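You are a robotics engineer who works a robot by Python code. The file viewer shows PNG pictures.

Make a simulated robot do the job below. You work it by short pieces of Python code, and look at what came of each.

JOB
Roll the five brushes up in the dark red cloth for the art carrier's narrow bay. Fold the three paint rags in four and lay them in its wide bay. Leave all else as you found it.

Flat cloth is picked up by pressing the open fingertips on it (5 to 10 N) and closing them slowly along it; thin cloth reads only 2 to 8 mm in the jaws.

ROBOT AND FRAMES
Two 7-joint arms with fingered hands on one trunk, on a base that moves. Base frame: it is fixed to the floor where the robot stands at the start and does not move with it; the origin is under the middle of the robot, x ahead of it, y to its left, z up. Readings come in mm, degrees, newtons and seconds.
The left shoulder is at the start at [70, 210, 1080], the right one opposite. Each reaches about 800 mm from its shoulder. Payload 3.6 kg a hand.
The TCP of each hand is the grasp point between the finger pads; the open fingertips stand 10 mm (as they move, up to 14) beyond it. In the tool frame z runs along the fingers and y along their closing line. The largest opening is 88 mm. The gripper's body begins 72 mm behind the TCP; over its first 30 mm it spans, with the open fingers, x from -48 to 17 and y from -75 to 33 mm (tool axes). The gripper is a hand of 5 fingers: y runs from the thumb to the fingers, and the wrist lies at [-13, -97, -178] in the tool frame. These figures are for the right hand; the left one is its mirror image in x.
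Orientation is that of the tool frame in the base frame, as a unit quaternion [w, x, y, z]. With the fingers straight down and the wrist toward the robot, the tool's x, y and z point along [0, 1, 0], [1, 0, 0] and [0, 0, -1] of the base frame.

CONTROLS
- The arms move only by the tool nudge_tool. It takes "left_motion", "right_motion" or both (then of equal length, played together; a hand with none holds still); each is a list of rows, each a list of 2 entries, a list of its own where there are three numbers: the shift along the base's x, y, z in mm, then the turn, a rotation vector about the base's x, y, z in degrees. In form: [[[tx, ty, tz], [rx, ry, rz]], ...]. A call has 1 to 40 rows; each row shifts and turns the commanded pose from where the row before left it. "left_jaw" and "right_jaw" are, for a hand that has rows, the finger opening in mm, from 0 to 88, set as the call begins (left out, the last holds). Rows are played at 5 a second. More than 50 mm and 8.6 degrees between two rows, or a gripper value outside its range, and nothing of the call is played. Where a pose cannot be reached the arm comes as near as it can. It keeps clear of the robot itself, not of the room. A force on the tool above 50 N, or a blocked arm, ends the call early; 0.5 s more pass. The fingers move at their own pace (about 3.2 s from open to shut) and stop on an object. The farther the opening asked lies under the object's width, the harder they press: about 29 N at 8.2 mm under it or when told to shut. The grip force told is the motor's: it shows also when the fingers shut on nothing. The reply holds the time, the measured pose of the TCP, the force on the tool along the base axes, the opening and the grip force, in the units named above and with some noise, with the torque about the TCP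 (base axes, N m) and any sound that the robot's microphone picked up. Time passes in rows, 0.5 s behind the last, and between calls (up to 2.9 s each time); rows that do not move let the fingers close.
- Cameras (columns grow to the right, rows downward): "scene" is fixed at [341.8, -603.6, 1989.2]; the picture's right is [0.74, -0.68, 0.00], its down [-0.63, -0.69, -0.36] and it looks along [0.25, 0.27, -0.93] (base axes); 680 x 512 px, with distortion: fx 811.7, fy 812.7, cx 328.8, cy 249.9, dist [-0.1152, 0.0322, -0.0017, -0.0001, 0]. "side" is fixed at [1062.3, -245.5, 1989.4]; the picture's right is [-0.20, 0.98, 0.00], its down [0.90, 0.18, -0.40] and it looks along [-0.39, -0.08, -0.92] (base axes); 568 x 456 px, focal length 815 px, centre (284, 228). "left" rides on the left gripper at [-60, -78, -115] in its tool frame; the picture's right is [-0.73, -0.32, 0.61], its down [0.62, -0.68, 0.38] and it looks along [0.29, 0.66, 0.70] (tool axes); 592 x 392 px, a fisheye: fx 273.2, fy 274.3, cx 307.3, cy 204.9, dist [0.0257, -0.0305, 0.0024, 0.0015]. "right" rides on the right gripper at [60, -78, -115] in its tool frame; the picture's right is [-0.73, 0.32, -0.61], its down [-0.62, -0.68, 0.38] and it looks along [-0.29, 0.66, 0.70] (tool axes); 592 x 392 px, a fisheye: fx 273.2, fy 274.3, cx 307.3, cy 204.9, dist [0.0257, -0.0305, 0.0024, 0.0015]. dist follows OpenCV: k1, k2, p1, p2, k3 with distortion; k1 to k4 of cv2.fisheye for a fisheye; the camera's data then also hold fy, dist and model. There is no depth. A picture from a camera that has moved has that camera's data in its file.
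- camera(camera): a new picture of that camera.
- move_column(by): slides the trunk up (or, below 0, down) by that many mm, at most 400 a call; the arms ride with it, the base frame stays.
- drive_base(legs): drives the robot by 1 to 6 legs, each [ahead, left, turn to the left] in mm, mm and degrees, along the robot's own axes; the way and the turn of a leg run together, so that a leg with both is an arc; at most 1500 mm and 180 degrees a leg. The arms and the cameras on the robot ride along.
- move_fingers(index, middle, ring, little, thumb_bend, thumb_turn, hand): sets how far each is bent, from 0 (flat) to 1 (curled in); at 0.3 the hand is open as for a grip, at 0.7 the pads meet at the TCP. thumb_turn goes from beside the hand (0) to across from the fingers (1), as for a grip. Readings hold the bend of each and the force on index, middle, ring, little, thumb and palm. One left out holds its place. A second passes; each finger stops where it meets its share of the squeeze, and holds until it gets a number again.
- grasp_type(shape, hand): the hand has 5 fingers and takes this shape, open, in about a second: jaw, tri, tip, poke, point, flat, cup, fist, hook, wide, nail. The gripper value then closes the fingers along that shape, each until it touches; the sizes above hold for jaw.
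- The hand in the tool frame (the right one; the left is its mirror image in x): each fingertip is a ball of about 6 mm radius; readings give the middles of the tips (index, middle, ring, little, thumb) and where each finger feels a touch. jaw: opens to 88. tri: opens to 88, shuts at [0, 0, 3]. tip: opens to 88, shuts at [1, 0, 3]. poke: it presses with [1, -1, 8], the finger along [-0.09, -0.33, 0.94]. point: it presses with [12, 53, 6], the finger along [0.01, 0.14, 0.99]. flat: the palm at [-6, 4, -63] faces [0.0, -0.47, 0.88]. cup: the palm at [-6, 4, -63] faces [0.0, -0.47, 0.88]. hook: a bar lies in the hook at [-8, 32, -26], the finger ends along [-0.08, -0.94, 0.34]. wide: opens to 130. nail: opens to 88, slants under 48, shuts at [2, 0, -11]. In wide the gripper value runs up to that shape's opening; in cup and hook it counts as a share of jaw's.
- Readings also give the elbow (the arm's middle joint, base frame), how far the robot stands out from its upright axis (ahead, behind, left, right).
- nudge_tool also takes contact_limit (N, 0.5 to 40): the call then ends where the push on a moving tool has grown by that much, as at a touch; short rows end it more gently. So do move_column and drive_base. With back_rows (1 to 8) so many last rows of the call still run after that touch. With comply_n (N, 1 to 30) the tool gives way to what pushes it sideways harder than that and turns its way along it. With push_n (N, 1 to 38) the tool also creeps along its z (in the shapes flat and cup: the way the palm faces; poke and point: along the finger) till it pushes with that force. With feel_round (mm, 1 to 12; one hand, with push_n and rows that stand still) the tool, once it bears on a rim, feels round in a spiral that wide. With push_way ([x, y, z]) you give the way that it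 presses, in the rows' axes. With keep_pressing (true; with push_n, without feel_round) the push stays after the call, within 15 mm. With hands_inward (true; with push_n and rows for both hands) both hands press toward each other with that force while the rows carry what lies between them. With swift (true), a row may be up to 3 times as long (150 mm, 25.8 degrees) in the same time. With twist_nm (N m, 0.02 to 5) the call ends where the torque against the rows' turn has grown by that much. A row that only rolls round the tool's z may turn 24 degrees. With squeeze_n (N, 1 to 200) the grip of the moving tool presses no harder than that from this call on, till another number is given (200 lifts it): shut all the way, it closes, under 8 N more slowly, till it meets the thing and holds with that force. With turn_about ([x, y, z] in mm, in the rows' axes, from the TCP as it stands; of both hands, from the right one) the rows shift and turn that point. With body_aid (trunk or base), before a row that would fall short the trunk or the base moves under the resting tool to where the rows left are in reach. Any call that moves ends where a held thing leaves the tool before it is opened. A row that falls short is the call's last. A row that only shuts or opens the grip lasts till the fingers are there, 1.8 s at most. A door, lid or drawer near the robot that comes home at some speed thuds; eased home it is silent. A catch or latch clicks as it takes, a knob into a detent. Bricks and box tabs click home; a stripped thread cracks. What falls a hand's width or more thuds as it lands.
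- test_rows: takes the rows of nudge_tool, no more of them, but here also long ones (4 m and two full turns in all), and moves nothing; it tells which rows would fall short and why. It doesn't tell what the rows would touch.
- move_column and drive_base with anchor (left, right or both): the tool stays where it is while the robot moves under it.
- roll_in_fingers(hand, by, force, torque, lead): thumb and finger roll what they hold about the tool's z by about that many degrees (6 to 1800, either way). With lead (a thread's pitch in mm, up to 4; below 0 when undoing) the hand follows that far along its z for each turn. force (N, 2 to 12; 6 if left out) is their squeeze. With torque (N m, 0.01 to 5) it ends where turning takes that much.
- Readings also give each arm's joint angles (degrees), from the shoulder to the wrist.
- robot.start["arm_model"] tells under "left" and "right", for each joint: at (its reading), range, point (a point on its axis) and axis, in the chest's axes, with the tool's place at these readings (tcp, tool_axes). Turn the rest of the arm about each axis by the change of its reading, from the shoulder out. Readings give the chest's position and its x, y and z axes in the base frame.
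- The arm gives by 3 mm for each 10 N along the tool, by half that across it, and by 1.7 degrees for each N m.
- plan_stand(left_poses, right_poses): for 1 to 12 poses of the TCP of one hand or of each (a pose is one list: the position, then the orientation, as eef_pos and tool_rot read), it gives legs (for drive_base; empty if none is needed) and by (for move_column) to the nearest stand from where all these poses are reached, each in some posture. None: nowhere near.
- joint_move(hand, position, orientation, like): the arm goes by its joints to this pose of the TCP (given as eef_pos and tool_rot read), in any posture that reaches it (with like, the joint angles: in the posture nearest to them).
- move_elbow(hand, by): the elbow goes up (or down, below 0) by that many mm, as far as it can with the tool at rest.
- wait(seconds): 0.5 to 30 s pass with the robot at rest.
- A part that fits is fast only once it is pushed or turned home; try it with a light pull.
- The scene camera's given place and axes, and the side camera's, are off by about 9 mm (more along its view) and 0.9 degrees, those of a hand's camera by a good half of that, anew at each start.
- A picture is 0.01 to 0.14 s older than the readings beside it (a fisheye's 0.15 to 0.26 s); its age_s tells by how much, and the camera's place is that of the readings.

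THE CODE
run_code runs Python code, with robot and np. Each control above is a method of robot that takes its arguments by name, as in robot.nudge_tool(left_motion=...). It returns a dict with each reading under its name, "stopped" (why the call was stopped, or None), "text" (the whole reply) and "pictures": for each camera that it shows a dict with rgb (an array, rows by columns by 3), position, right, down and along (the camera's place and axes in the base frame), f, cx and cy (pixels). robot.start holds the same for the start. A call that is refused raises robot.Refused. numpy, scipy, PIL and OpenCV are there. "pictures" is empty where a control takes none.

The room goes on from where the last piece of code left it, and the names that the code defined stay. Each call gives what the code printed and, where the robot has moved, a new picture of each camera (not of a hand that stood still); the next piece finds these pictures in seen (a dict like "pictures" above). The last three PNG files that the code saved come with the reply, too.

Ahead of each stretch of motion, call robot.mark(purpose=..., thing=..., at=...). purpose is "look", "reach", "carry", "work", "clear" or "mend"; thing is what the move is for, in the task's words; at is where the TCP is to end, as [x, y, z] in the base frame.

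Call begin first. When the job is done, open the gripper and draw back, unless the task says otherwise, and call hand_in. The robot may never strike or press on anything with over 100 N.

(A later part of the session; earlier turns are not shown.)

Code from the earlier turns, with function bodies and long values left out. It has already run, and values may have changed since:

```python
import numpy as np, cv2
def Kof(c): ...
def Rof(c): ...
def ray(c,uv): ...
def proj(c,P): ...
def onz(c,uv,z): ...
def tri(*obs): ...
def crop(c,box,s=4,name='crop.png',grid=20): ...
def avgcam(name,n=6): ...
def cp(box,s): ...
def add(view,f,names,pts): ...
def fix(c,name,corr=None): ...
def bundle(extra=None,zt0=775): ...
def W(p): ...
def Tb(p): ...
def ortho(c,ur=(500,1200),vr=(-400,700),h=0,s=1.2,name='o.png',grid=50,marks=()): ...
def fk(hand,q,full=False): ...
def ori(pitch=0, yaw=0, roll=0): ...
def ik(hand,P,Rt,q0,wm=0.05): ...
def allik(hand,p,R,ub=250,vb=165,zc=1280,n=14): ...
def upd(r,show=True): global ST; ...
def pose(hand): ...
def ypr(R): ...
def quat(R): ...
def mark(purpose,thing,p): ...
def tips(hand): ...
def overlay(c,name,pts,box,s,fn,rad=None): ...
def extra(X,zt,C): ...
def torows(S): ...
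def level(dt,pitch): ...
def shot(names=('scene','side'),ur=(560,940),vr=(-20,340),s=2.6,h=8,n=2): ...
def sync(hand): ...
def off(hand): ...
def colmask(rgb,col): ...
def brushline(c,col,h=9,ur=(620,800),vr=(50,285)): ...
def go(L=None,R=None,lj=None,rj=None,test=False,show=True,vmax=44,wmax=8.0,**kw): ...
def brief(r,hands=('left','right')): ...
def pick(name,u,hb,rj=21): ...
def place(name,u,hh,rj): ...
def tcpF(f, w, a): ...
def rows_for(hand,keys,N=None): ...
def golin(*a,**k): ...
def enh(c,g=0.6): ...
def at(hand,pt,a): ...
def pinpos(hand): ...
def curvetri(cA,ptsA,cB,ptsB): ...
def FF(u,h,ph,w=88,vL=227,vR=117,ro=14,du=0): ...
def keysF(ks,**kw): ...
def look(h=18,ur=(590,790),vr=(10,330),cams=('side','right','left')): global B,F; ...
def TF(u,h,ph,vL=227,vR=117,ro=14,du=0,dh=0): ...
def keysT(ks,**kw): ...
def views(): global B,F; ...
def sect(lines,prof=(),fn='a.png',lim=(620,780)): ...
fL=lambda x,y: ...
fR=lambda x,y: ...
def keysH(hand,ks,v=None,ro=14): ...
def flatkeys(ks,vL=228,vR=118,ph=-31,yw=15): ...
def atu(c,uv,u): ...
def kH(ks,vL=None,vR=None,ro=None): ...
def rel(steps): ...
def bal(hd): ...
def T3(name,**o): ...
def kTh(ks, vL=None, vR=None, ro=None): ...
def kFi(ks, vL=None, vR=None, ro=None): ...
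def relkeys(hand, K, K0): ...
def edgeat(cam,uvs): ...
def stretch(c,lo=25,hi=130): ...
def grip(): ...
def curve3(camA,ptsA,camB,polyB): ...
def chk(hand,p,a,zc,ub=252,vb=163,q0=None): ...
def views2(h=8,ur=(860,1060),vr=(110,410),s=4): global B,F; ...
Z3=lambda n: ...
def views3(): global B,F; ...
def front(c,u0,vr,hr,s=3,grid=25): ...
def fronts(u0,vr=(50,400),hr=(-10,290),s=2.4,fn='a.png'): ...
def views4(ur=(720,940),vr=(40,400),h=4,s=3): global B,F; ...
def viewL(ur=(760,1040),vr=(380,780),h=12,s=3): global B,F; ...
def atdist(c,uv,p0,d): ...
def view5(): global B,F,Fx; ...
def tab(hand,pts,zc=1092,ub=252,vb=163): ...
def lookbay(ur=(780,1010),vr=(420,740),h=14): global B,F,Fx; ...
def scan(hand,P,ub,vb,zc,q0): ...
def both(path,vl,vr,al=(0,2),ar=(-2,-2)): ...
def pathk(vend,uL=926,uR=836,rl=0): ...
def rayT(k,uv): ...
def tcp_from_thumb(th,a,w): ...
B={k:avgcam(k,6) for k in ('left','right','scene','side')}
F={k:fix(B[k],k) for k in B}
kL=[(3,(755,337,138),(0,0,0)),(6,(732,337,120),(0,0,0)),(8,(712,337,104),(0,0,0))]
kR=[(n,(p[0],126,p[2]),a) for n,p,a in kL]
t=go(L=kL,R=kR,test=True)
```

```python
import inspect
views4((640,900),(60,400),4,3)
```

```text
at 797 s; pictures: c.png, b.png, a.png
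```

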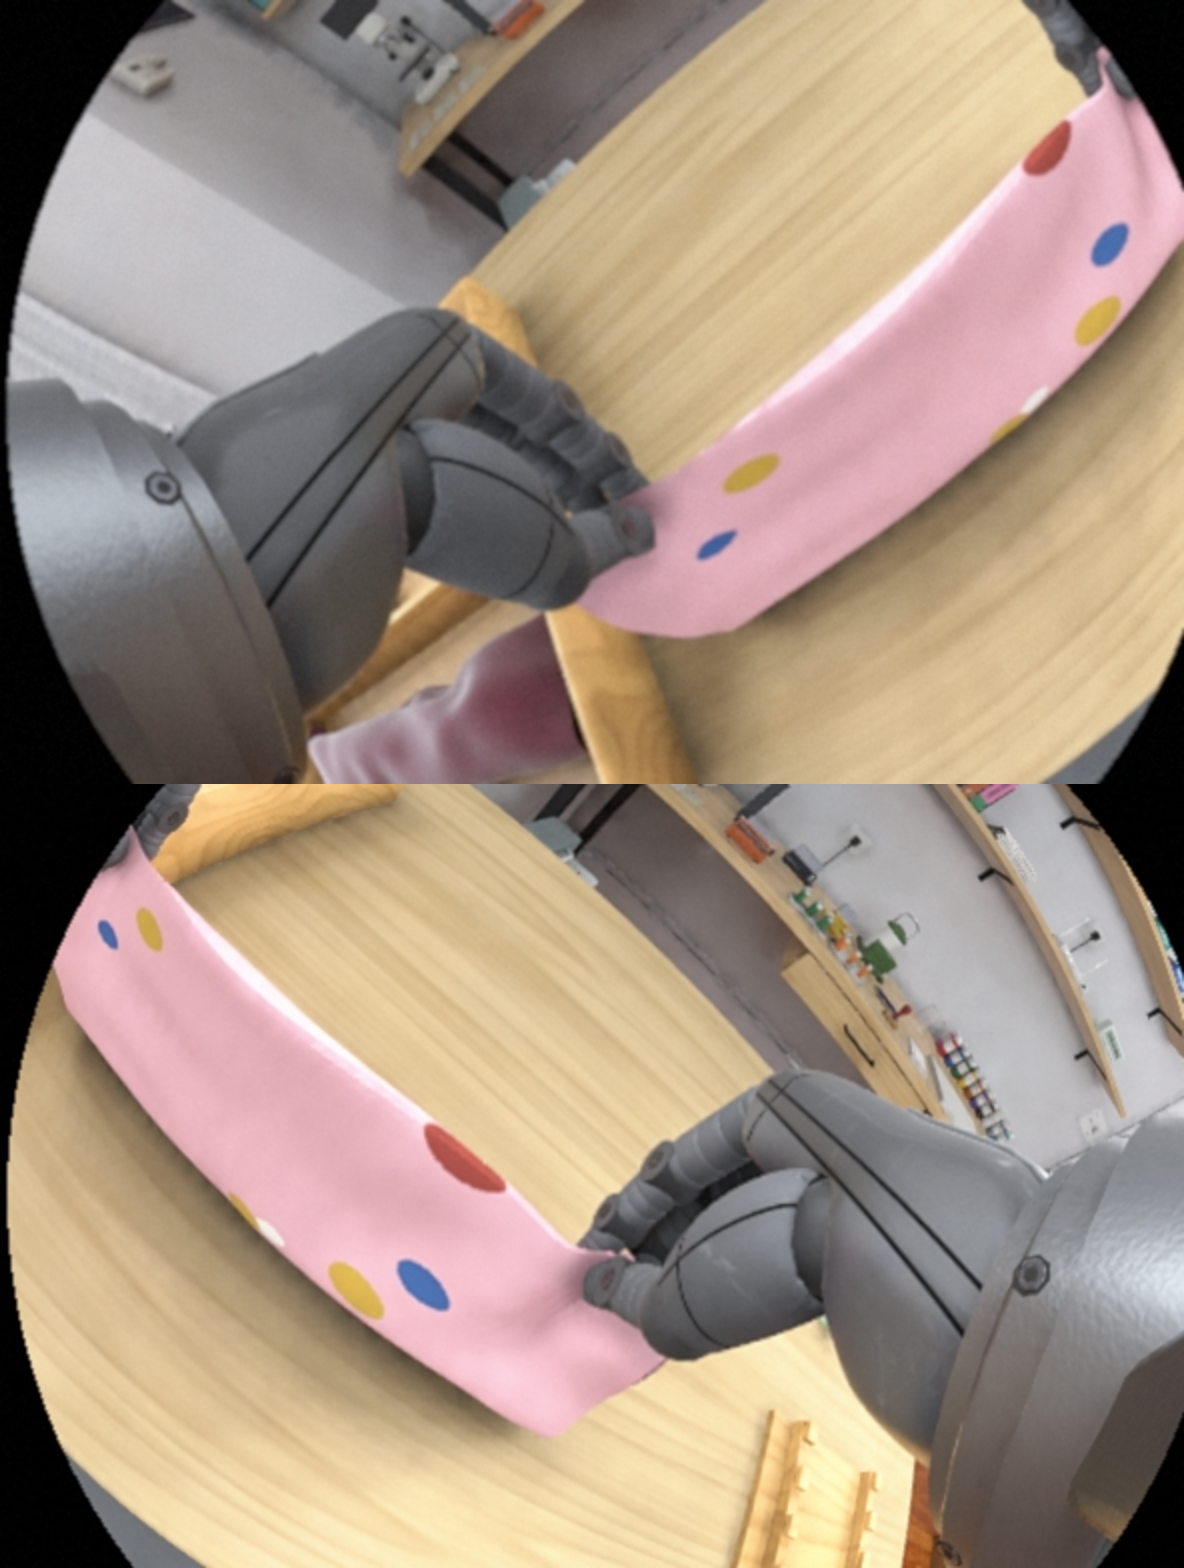

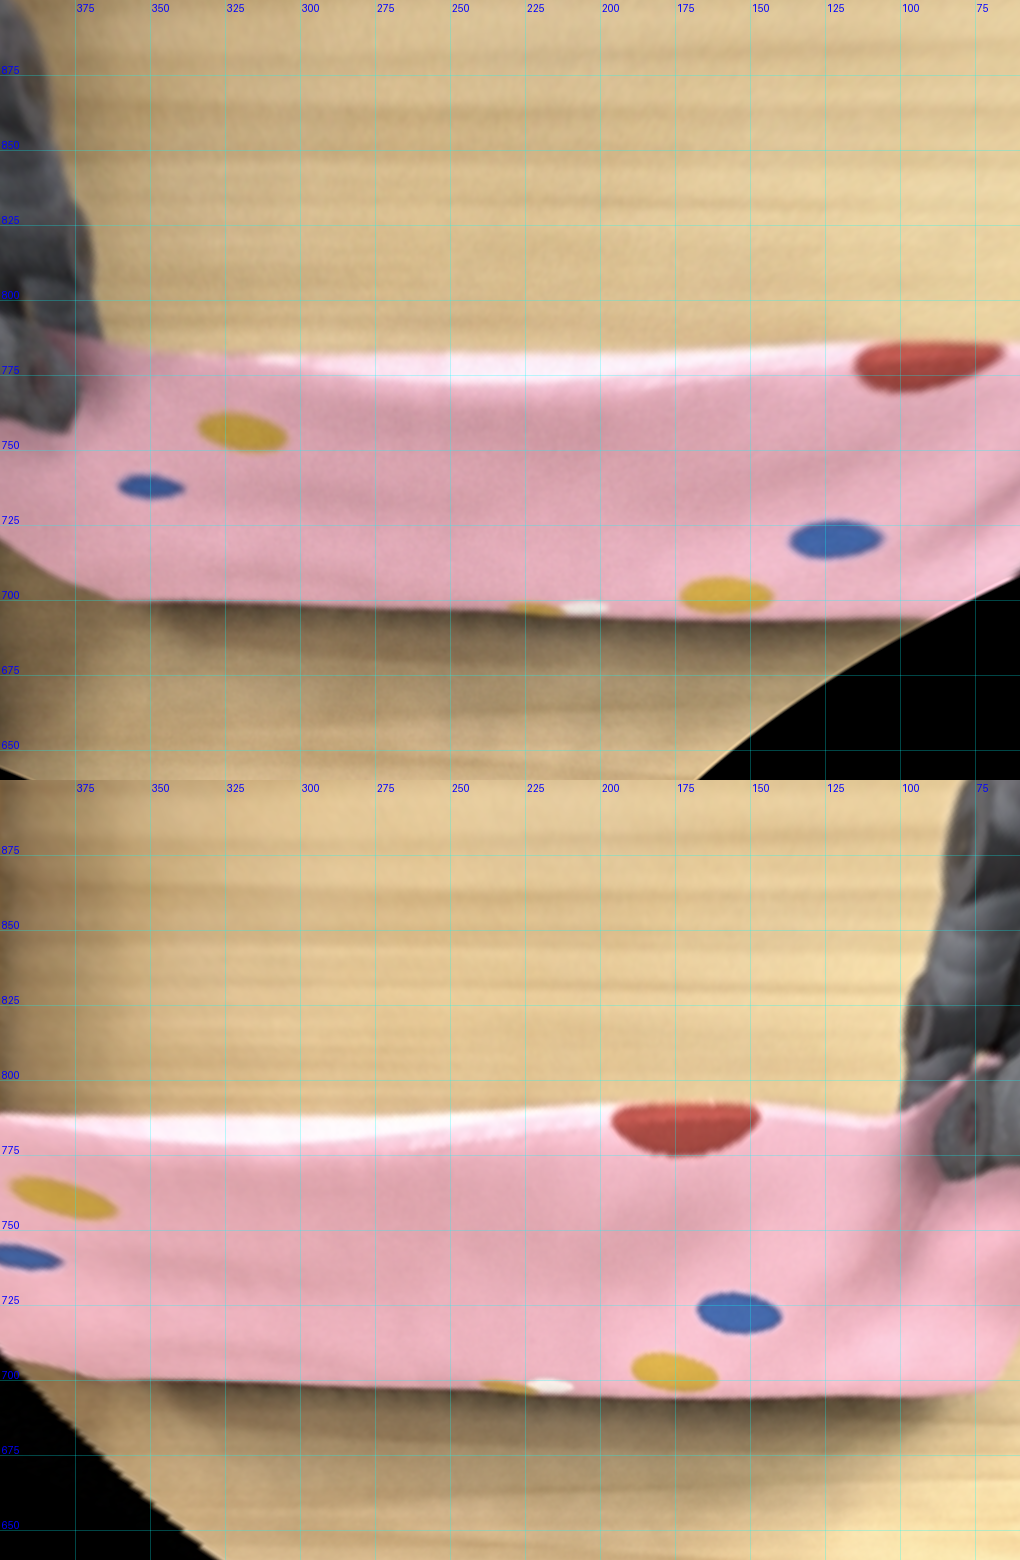

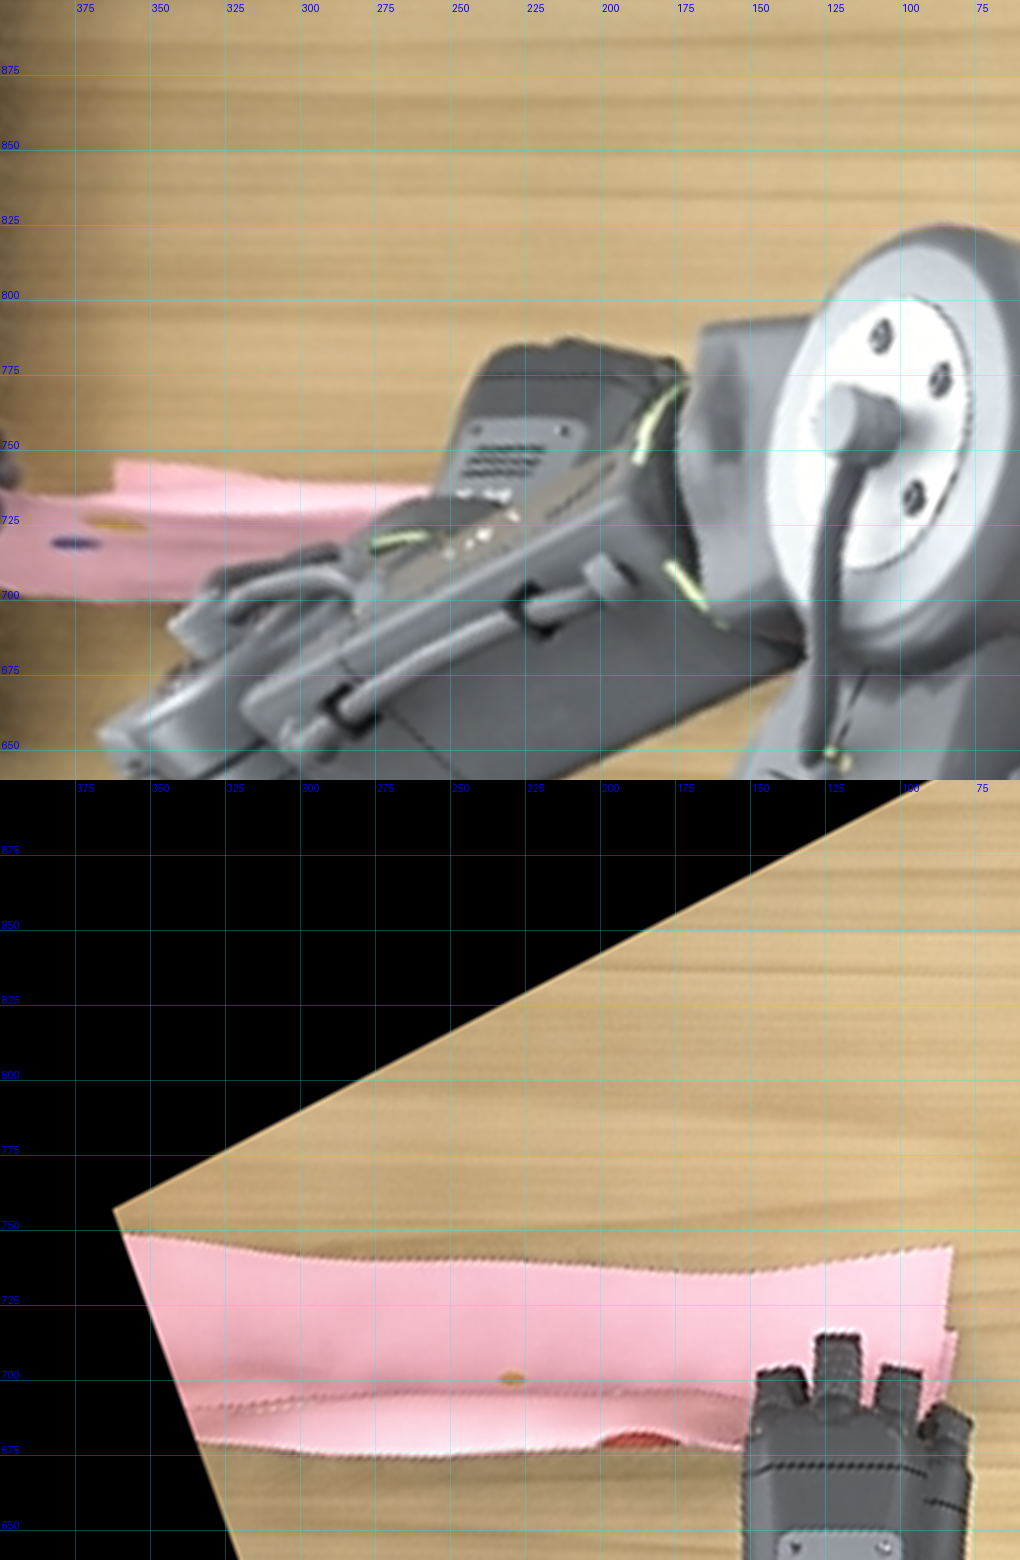

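```python
mark('mend','pink paint rag',(745,337,160))
L,R=both([(4,722,135,0),(8,745,160,0),(10,745,160,0)],337,126,(0,0),(0,0))
r=go(L,R,test=True)
if 'every row' in r['text']:
    go(L,R)
    robot.wait(seconds=1.0)
    views3()
```

```text
10 every row is in reach
left fingertips at the last pose, as now bent (base frame): [[818.0, 93.0, 952.0], [819.0, 106.0, 953.0], [820.0, 122.0, 956.0], [824.0, 134.0, 966.0], [808.0, 100.0, 955.0]]
right fingertips at the last pose, as now bent (base frame): [[757.0, -98.0, 952.0], [753.0, -112.0, 952.0], [744.0, -124.0, 954.0], [741.0, -137.0, 965.0], [750.0, -102.0, 956.0]]
t 798.9 stopped None
 L p [745.2 337.1 160. ] pyr [ 0.2 -0.1  0.3] F [ 0.6 -0.2  0.5] w 1.2 g 29.4 ff [0.1, 0.0, 0.0, 0.0, 0.0, 0.0] q [102, 51, -115, 134, 46, -73, 94] touch None
 R p [745.1 125.7 159.1] pyr [ 0.3  0.1 -0. ] F [ 0.2 -0.4 -0.9] w 1.9 g 28.9 ff [0.0, 0.0, 0.0, 0.1, 0.0, 0.0] q [112, 28, -124, 128, 52, -69, 112] touch None
at 800 s; pictures: scene, right, left, side, c.png, a.png
```

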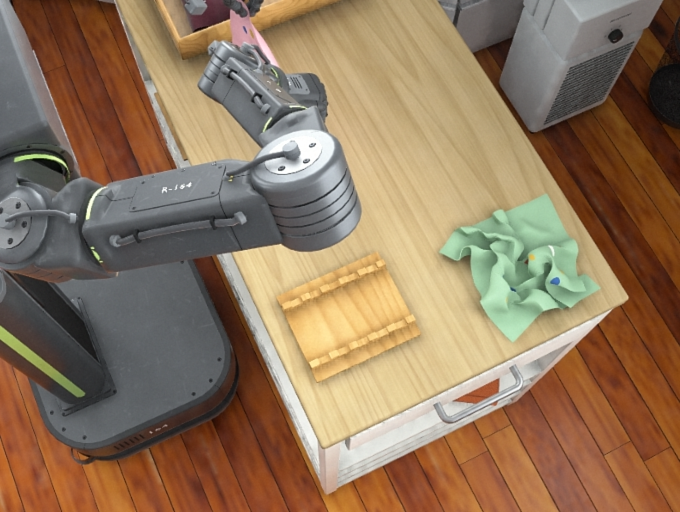

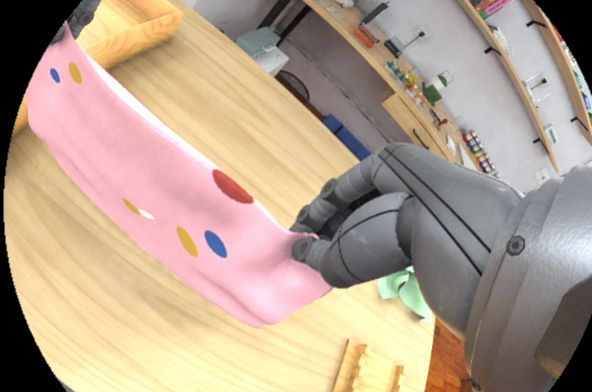

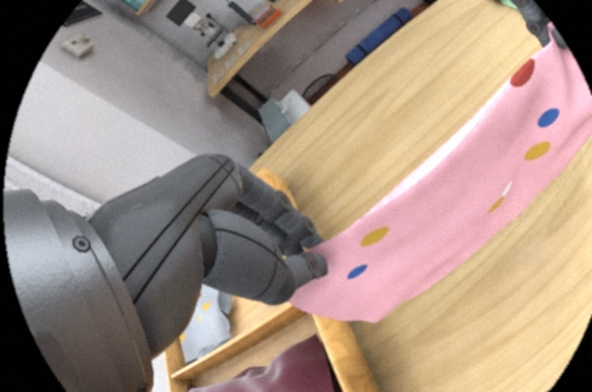

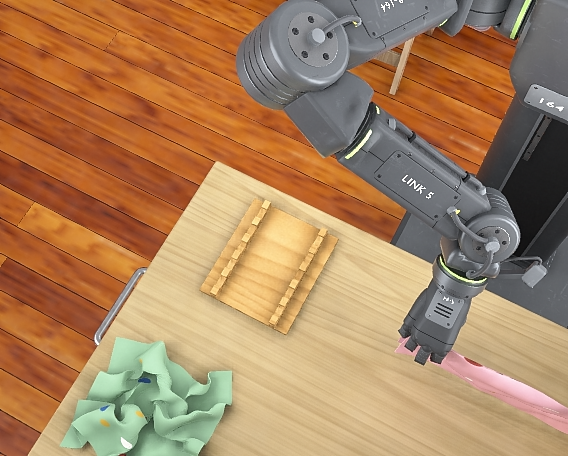

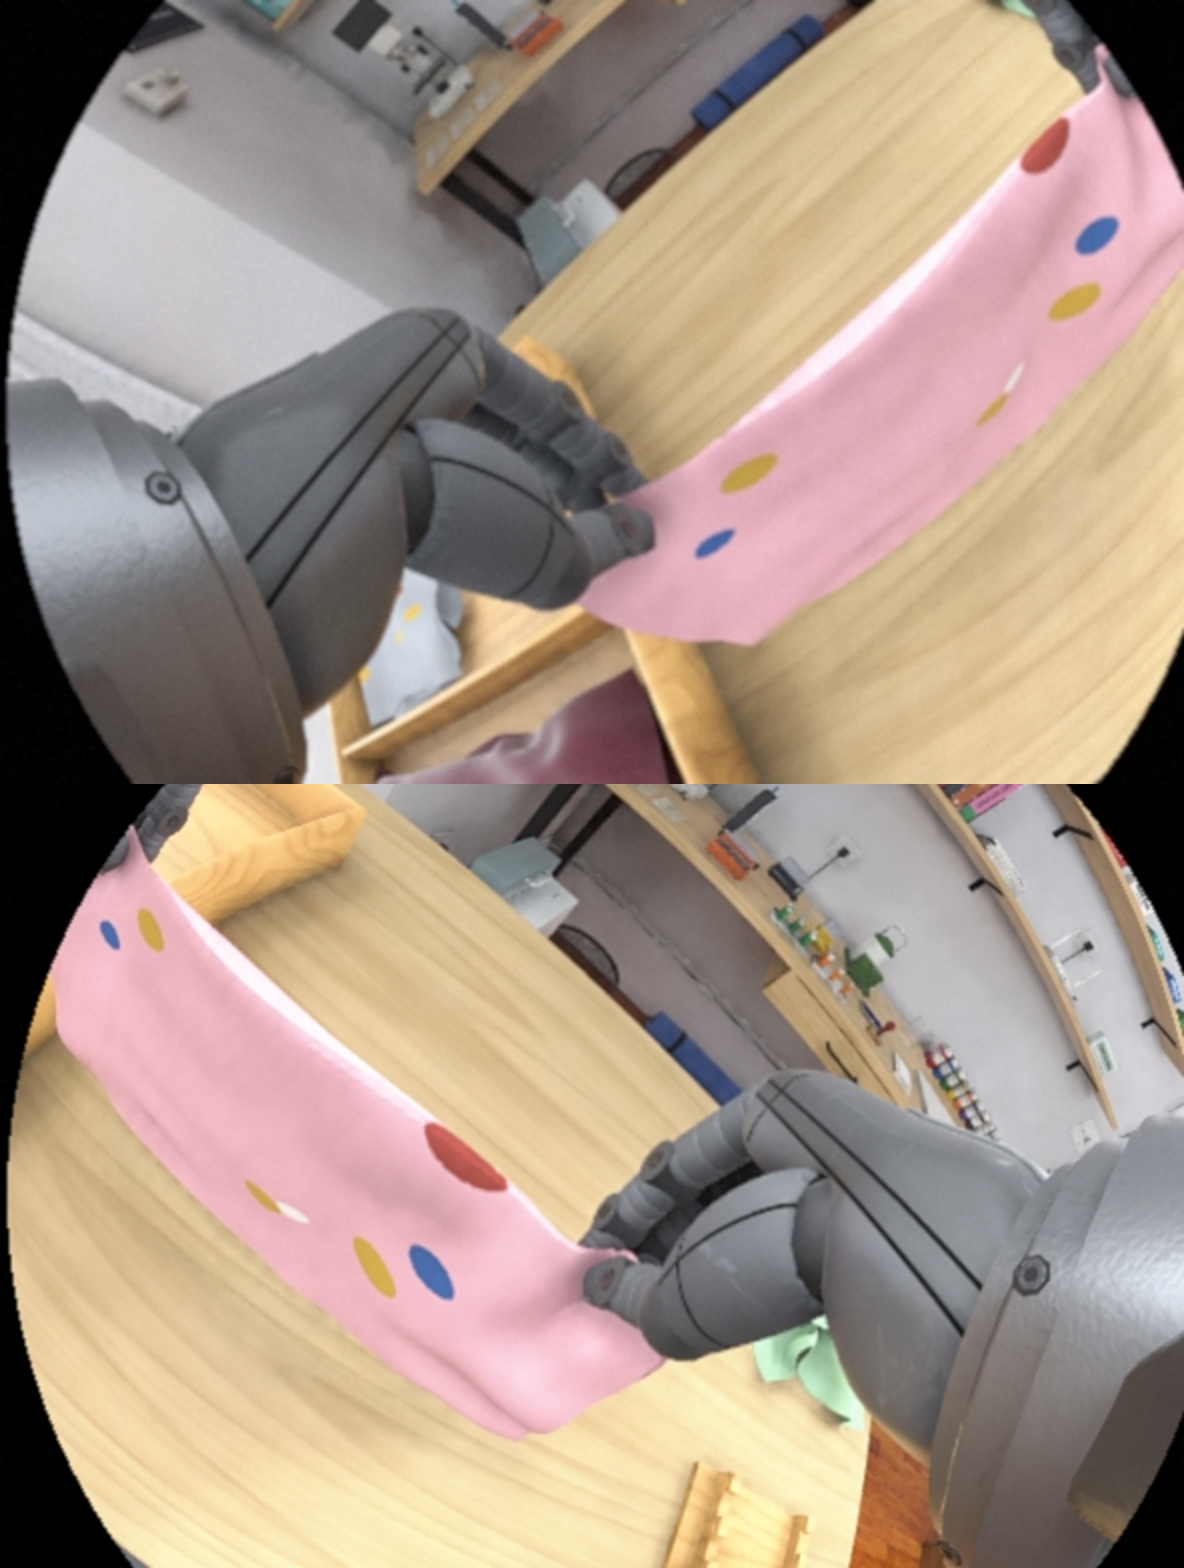

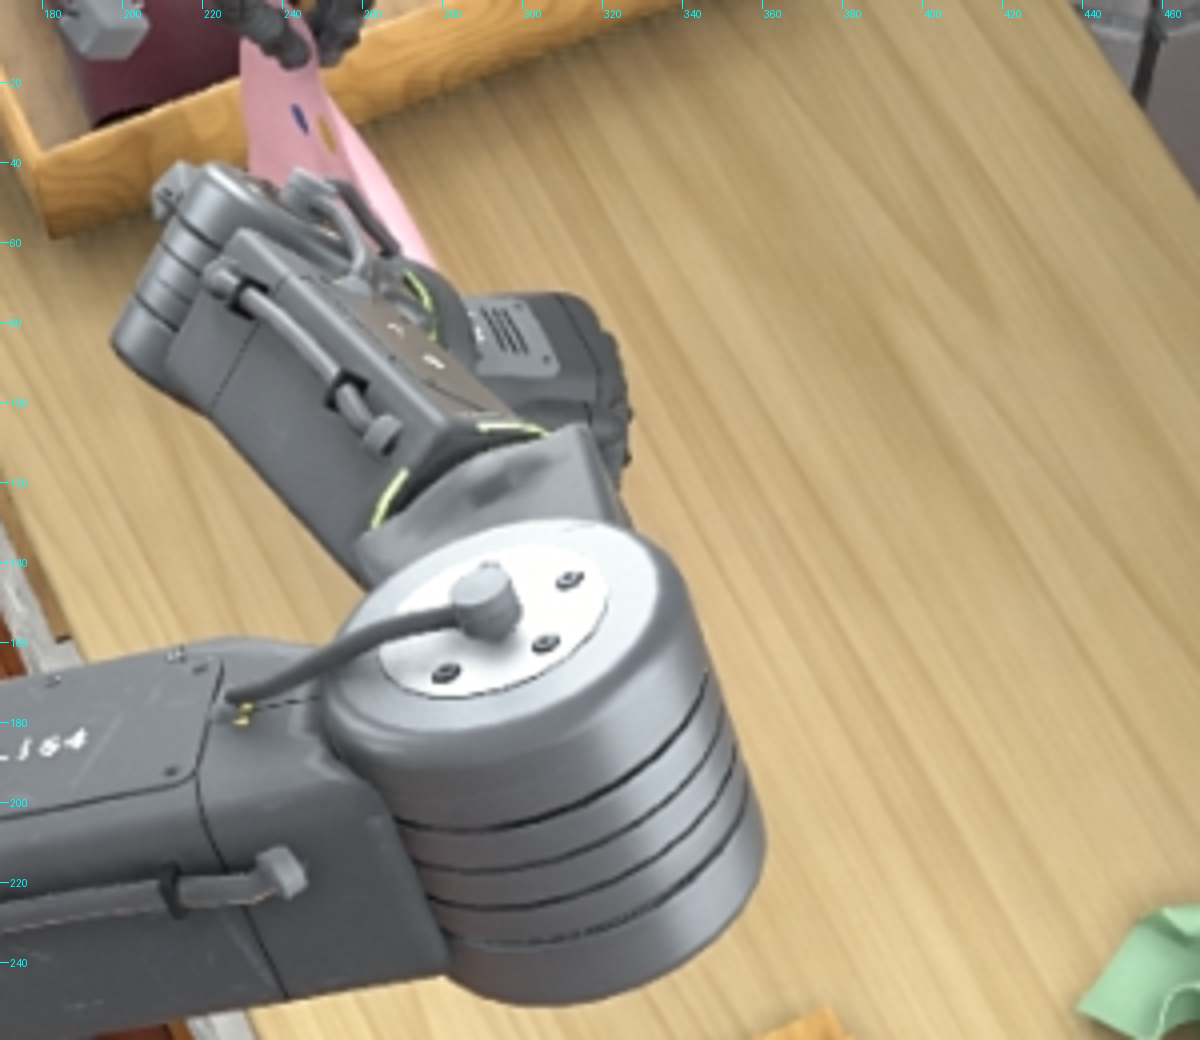

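```python
B={k:avgcam(k,6) for k in ('left','right')}; F={k:fix(B[k],k) for k in B}; Fx=F
crop(enh(B['left'],.9),(270,220,500,350),6,'a.png',10)
crop(enh(B['right'],.9),(10,60,180,260),6,'b.png',10)
crop(enh(B['right'],.9),(150,230,350,345),6,'c.png',10)
```

```text
at 800 s; pictures: a.png, b.png, c.png
```

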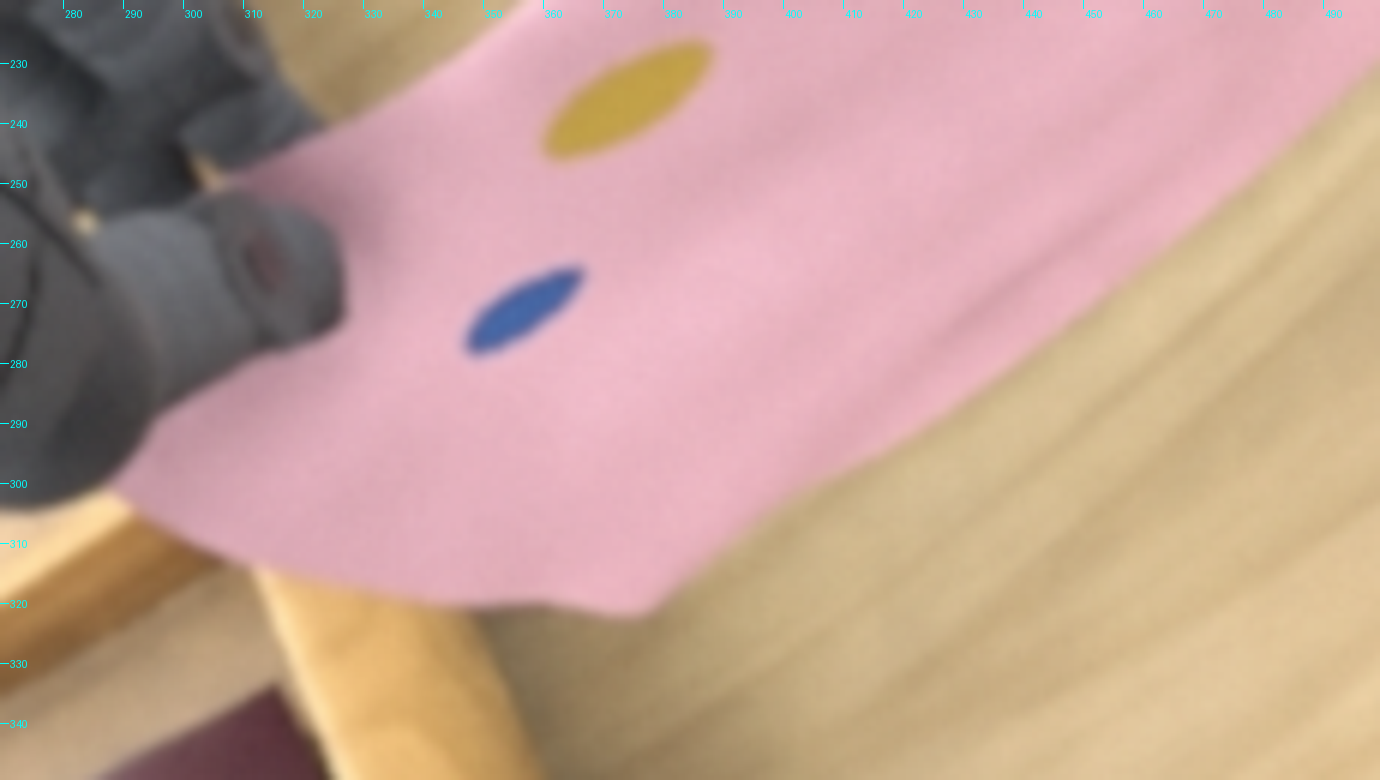

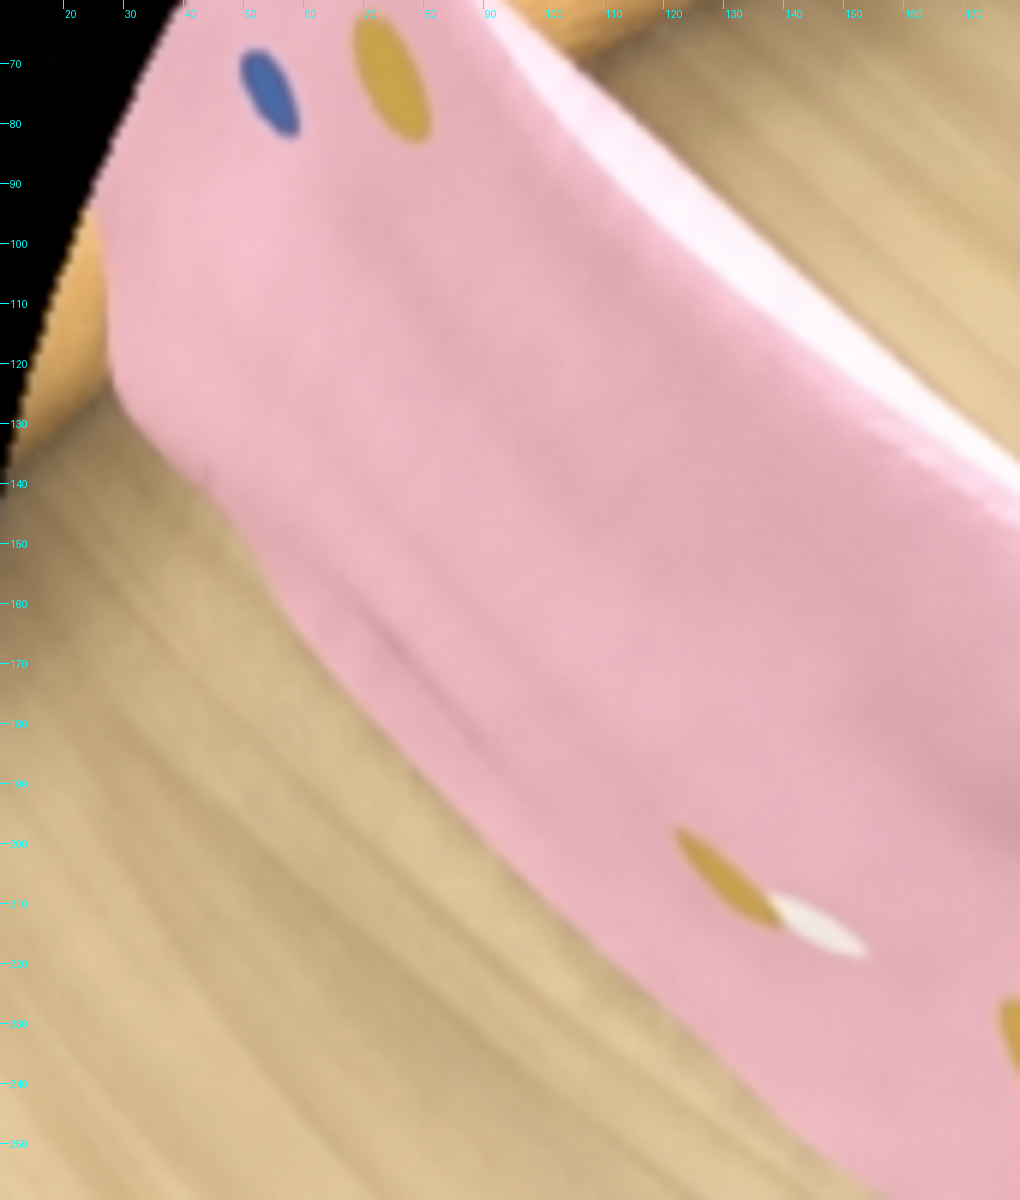

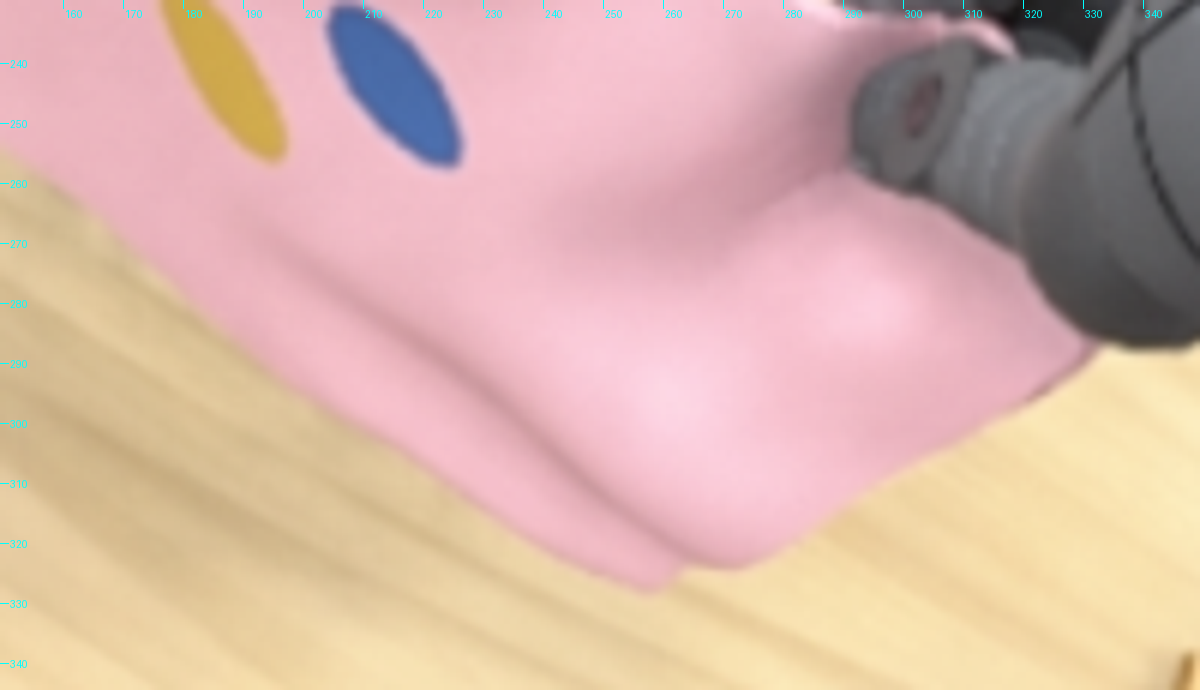

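```python
T3('Lcorner',left=(377,322),right=(29,126))
T3('Lcorner2',left=(377,322),right=(43,142))
T3('yellowwhite',left=(497,205),right=(130,206))
T3('blueL',left=(357,271),right=(54,75))
T3('blueR',left=(548,118),right=(215,244))
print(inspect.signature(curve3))
crop(enh(B['left'],.9),(440,20,592,260),5,'a.png',10)
B['side']=avgcam('side',4); crop(B['side'],(370,300,568,456),6,'b.png',10)
```

```text
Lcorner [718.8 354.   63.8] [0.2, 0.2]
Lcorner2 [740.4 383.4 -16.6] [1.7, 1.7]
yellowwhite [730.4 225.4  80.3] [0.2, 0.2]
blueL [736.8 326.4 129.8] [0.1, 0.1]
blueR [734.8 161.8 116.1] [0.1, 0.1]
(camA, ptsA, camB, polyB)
at 800 s; pictures: a.png, b.png
```

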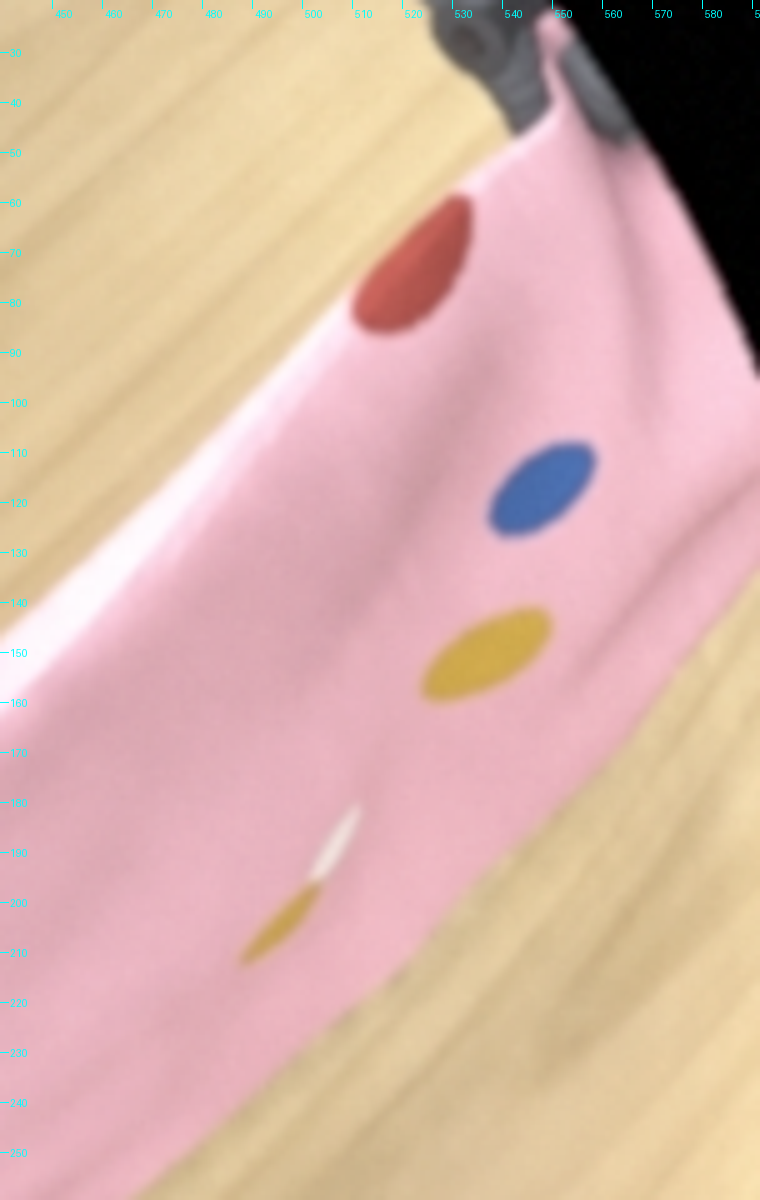

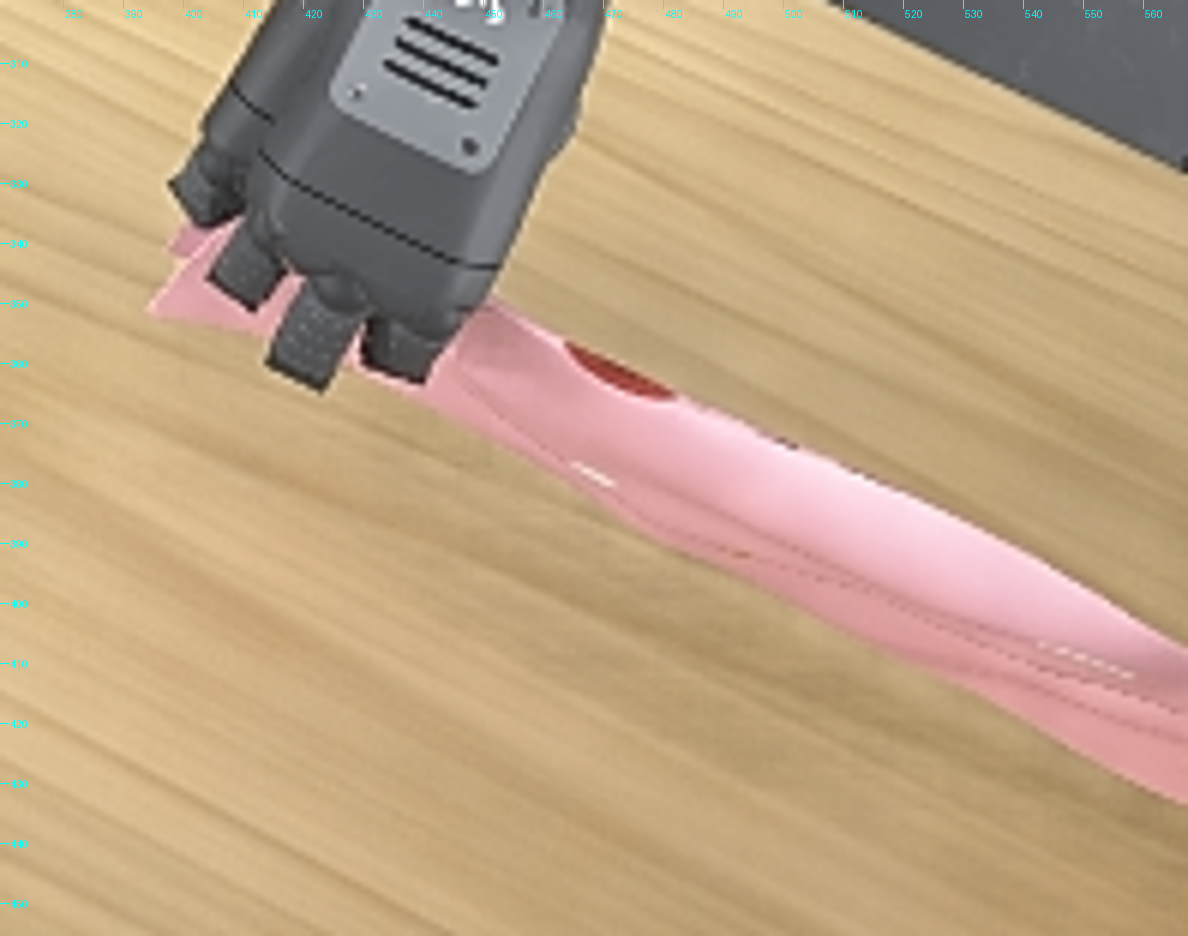

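```python
def PJ(cam,p): return proj(Fx[cam],W(np.array(p,float)+np.array([2.7,0,-2]))[None])[0].round(1)
for p in [(745,360,25),(735,360,25),(755,360,25),(745,360,60),(745,230,25),(745,90,25),(735,90,25),(745,90,60)]:
    print(p,PJ('left',p),PJ('right',p))
# lower silhouette curve
ptsA=[(385,316),(395,306),(405,300),(420,292),(440,279),(460,263),(480,245),(500,229),(520,212),(540,191),(560,172),(575,153),(590,135)]
polyB=[(29,126),(35,134),(43,142),(50,151),(57,161),(70,177),(90,199),(110,219),(130,239),(150,255),(170,271),(190,289),(210,301),(230,315),(245,324),(258,328)]
print(curve3('left',ptsA,'right',polyB))
```

```text
(745, 360, 25) [376.4 303.4] [ 50.7 130.6]
(735, 360, 25) [380.9 312. ] [ 43.7 136.5]
(755, 360, 25) [372. 295.] [ 57.7 124.8]
(745, 360, 60) [360.3 300. ] [ 47.7 107.9]
(745, 230, 25) [484.7 220.3] [132.2 214.7]
(745, 90, 25) [570.7 129.8] [247.6 303. ]
(735, 90, 25) [577.6 135.7] [243.3 311.4]
(745, 90, 60) [574.3 107.2] [264.7 299.6]
(385, 316) -> [ 38. 137.] [725.  352.6  42.1] gap 0.1
(395, 306) -> [ 92. 201.] [ 1055.6   683.7 -1220.3] gap 0.2
(405, 300) -> [ 92. 201.] [ 890.1  473.6 -590.9] gap 0.0
(420, 292) -> [ 73. 180.] [746.4 328.4 -41.9] gap 0.1
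(440, 279) -> [ 74. 181.] [728.4 295.5  25.4] gap 0.0
(460, 263) -> [106. 215.] [749.7 271.1 -59.6] gap 0.0
(480, 245) -> [155. 259.] [ 851.4  194.  -459.1] gap 0.1
(500, 229) -> [181. 281.] [ 896.7   84.2 -656.9] gap 0.0
(520, 212) -> [161. 264.] [743.  179.5 -39.4] gap 0.0
(540, 191) -> [210. 301.] [ 786.8   67.1 -218.4] gap 0.0
(560, 172) -> [205. 298.] [732.4 123.2  -4.5] gap 0.1
(575, 153) -> [239. 320.] [741.7  65.3 -42.3] gap 0.1
(590, 135) -> [244. 324.] [720.9  89.8  40.6] gap 0.0
[[  725.    352.6    42.1]
 [ 1055.6   683.7 -1220.3]
 [  890.1   473.6  -590.9]
 [  746.4   328.4   -41.9]
 [  728.4   295.5    25.4]
 [  749.7   271.1   -59.6]
 [  851.4   194.   -459.1]
 [  896.7    84.2  -656.9]
 [  743.    179.5   -39.4]
 [  786.8    67.1  -218.4]
 [  732.4   123.2    -4.5]
 [  741.7    65.3   -42.3]
 [  720.9    89.8    40.6]]
at 800 s; pictures: none, as the robot has not moved
```

```python
mark('work','pink paint rag',(835,337,95))
L,R=both([(2,752,146,0),(5,778,130,0),(8,806,115,2),(11,832,96,5),(12,832,96,5)],337,126,(0,0),(0,0))
r=go(L,R,test=True)
if 'every row' in r['text']:
    go(L,R)
    views4((700,900),(60,400),5,3)
```

```text
12 every row is in reach
left fingertips at the last pose, as now bent (base frame): [[901.0, 67.0, 887.0], [902.0, 80.0, 889.0], [902.0, 96.0, 892.0], [908.0, 108.0, 902.0], [891.0, 74.0, 892.0]]
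right fingertips at the last pose, as now bent (base frame): [[840.0, -124.0, 887.0], [836.0, -137.0, 887.0], [827.0, -150.0, 890.0], [825.0, -163.0, 901.0], [833.0, -128.0, 892.0]]
t 803.1 stopped None
 L p [832.2 336.6  96.3] pyr [4.9 0.1 0.1] F [ 0.6 -1.2  0.8] w 0.0 g 29.3 ff [0.0, 0.1, 0.1, 0.0, 0.1, 0.0] q [94, 41, -116, 108, 51, -59, 83] touch None
 R p [832.2 125.2  94.8] pyr [5.2 0.1 0.3] F [ 0.6 -0.9 -0.6] w 1.9 g 29.3 ff [0.0, 0.0, 0.1, 0.0, 0.1, 0.0] q [102, 23, -126, 103, 56, -55, 97] touch None
at 803 s; pictures: scene, right, left, side, c.png, b.png, a.png
```

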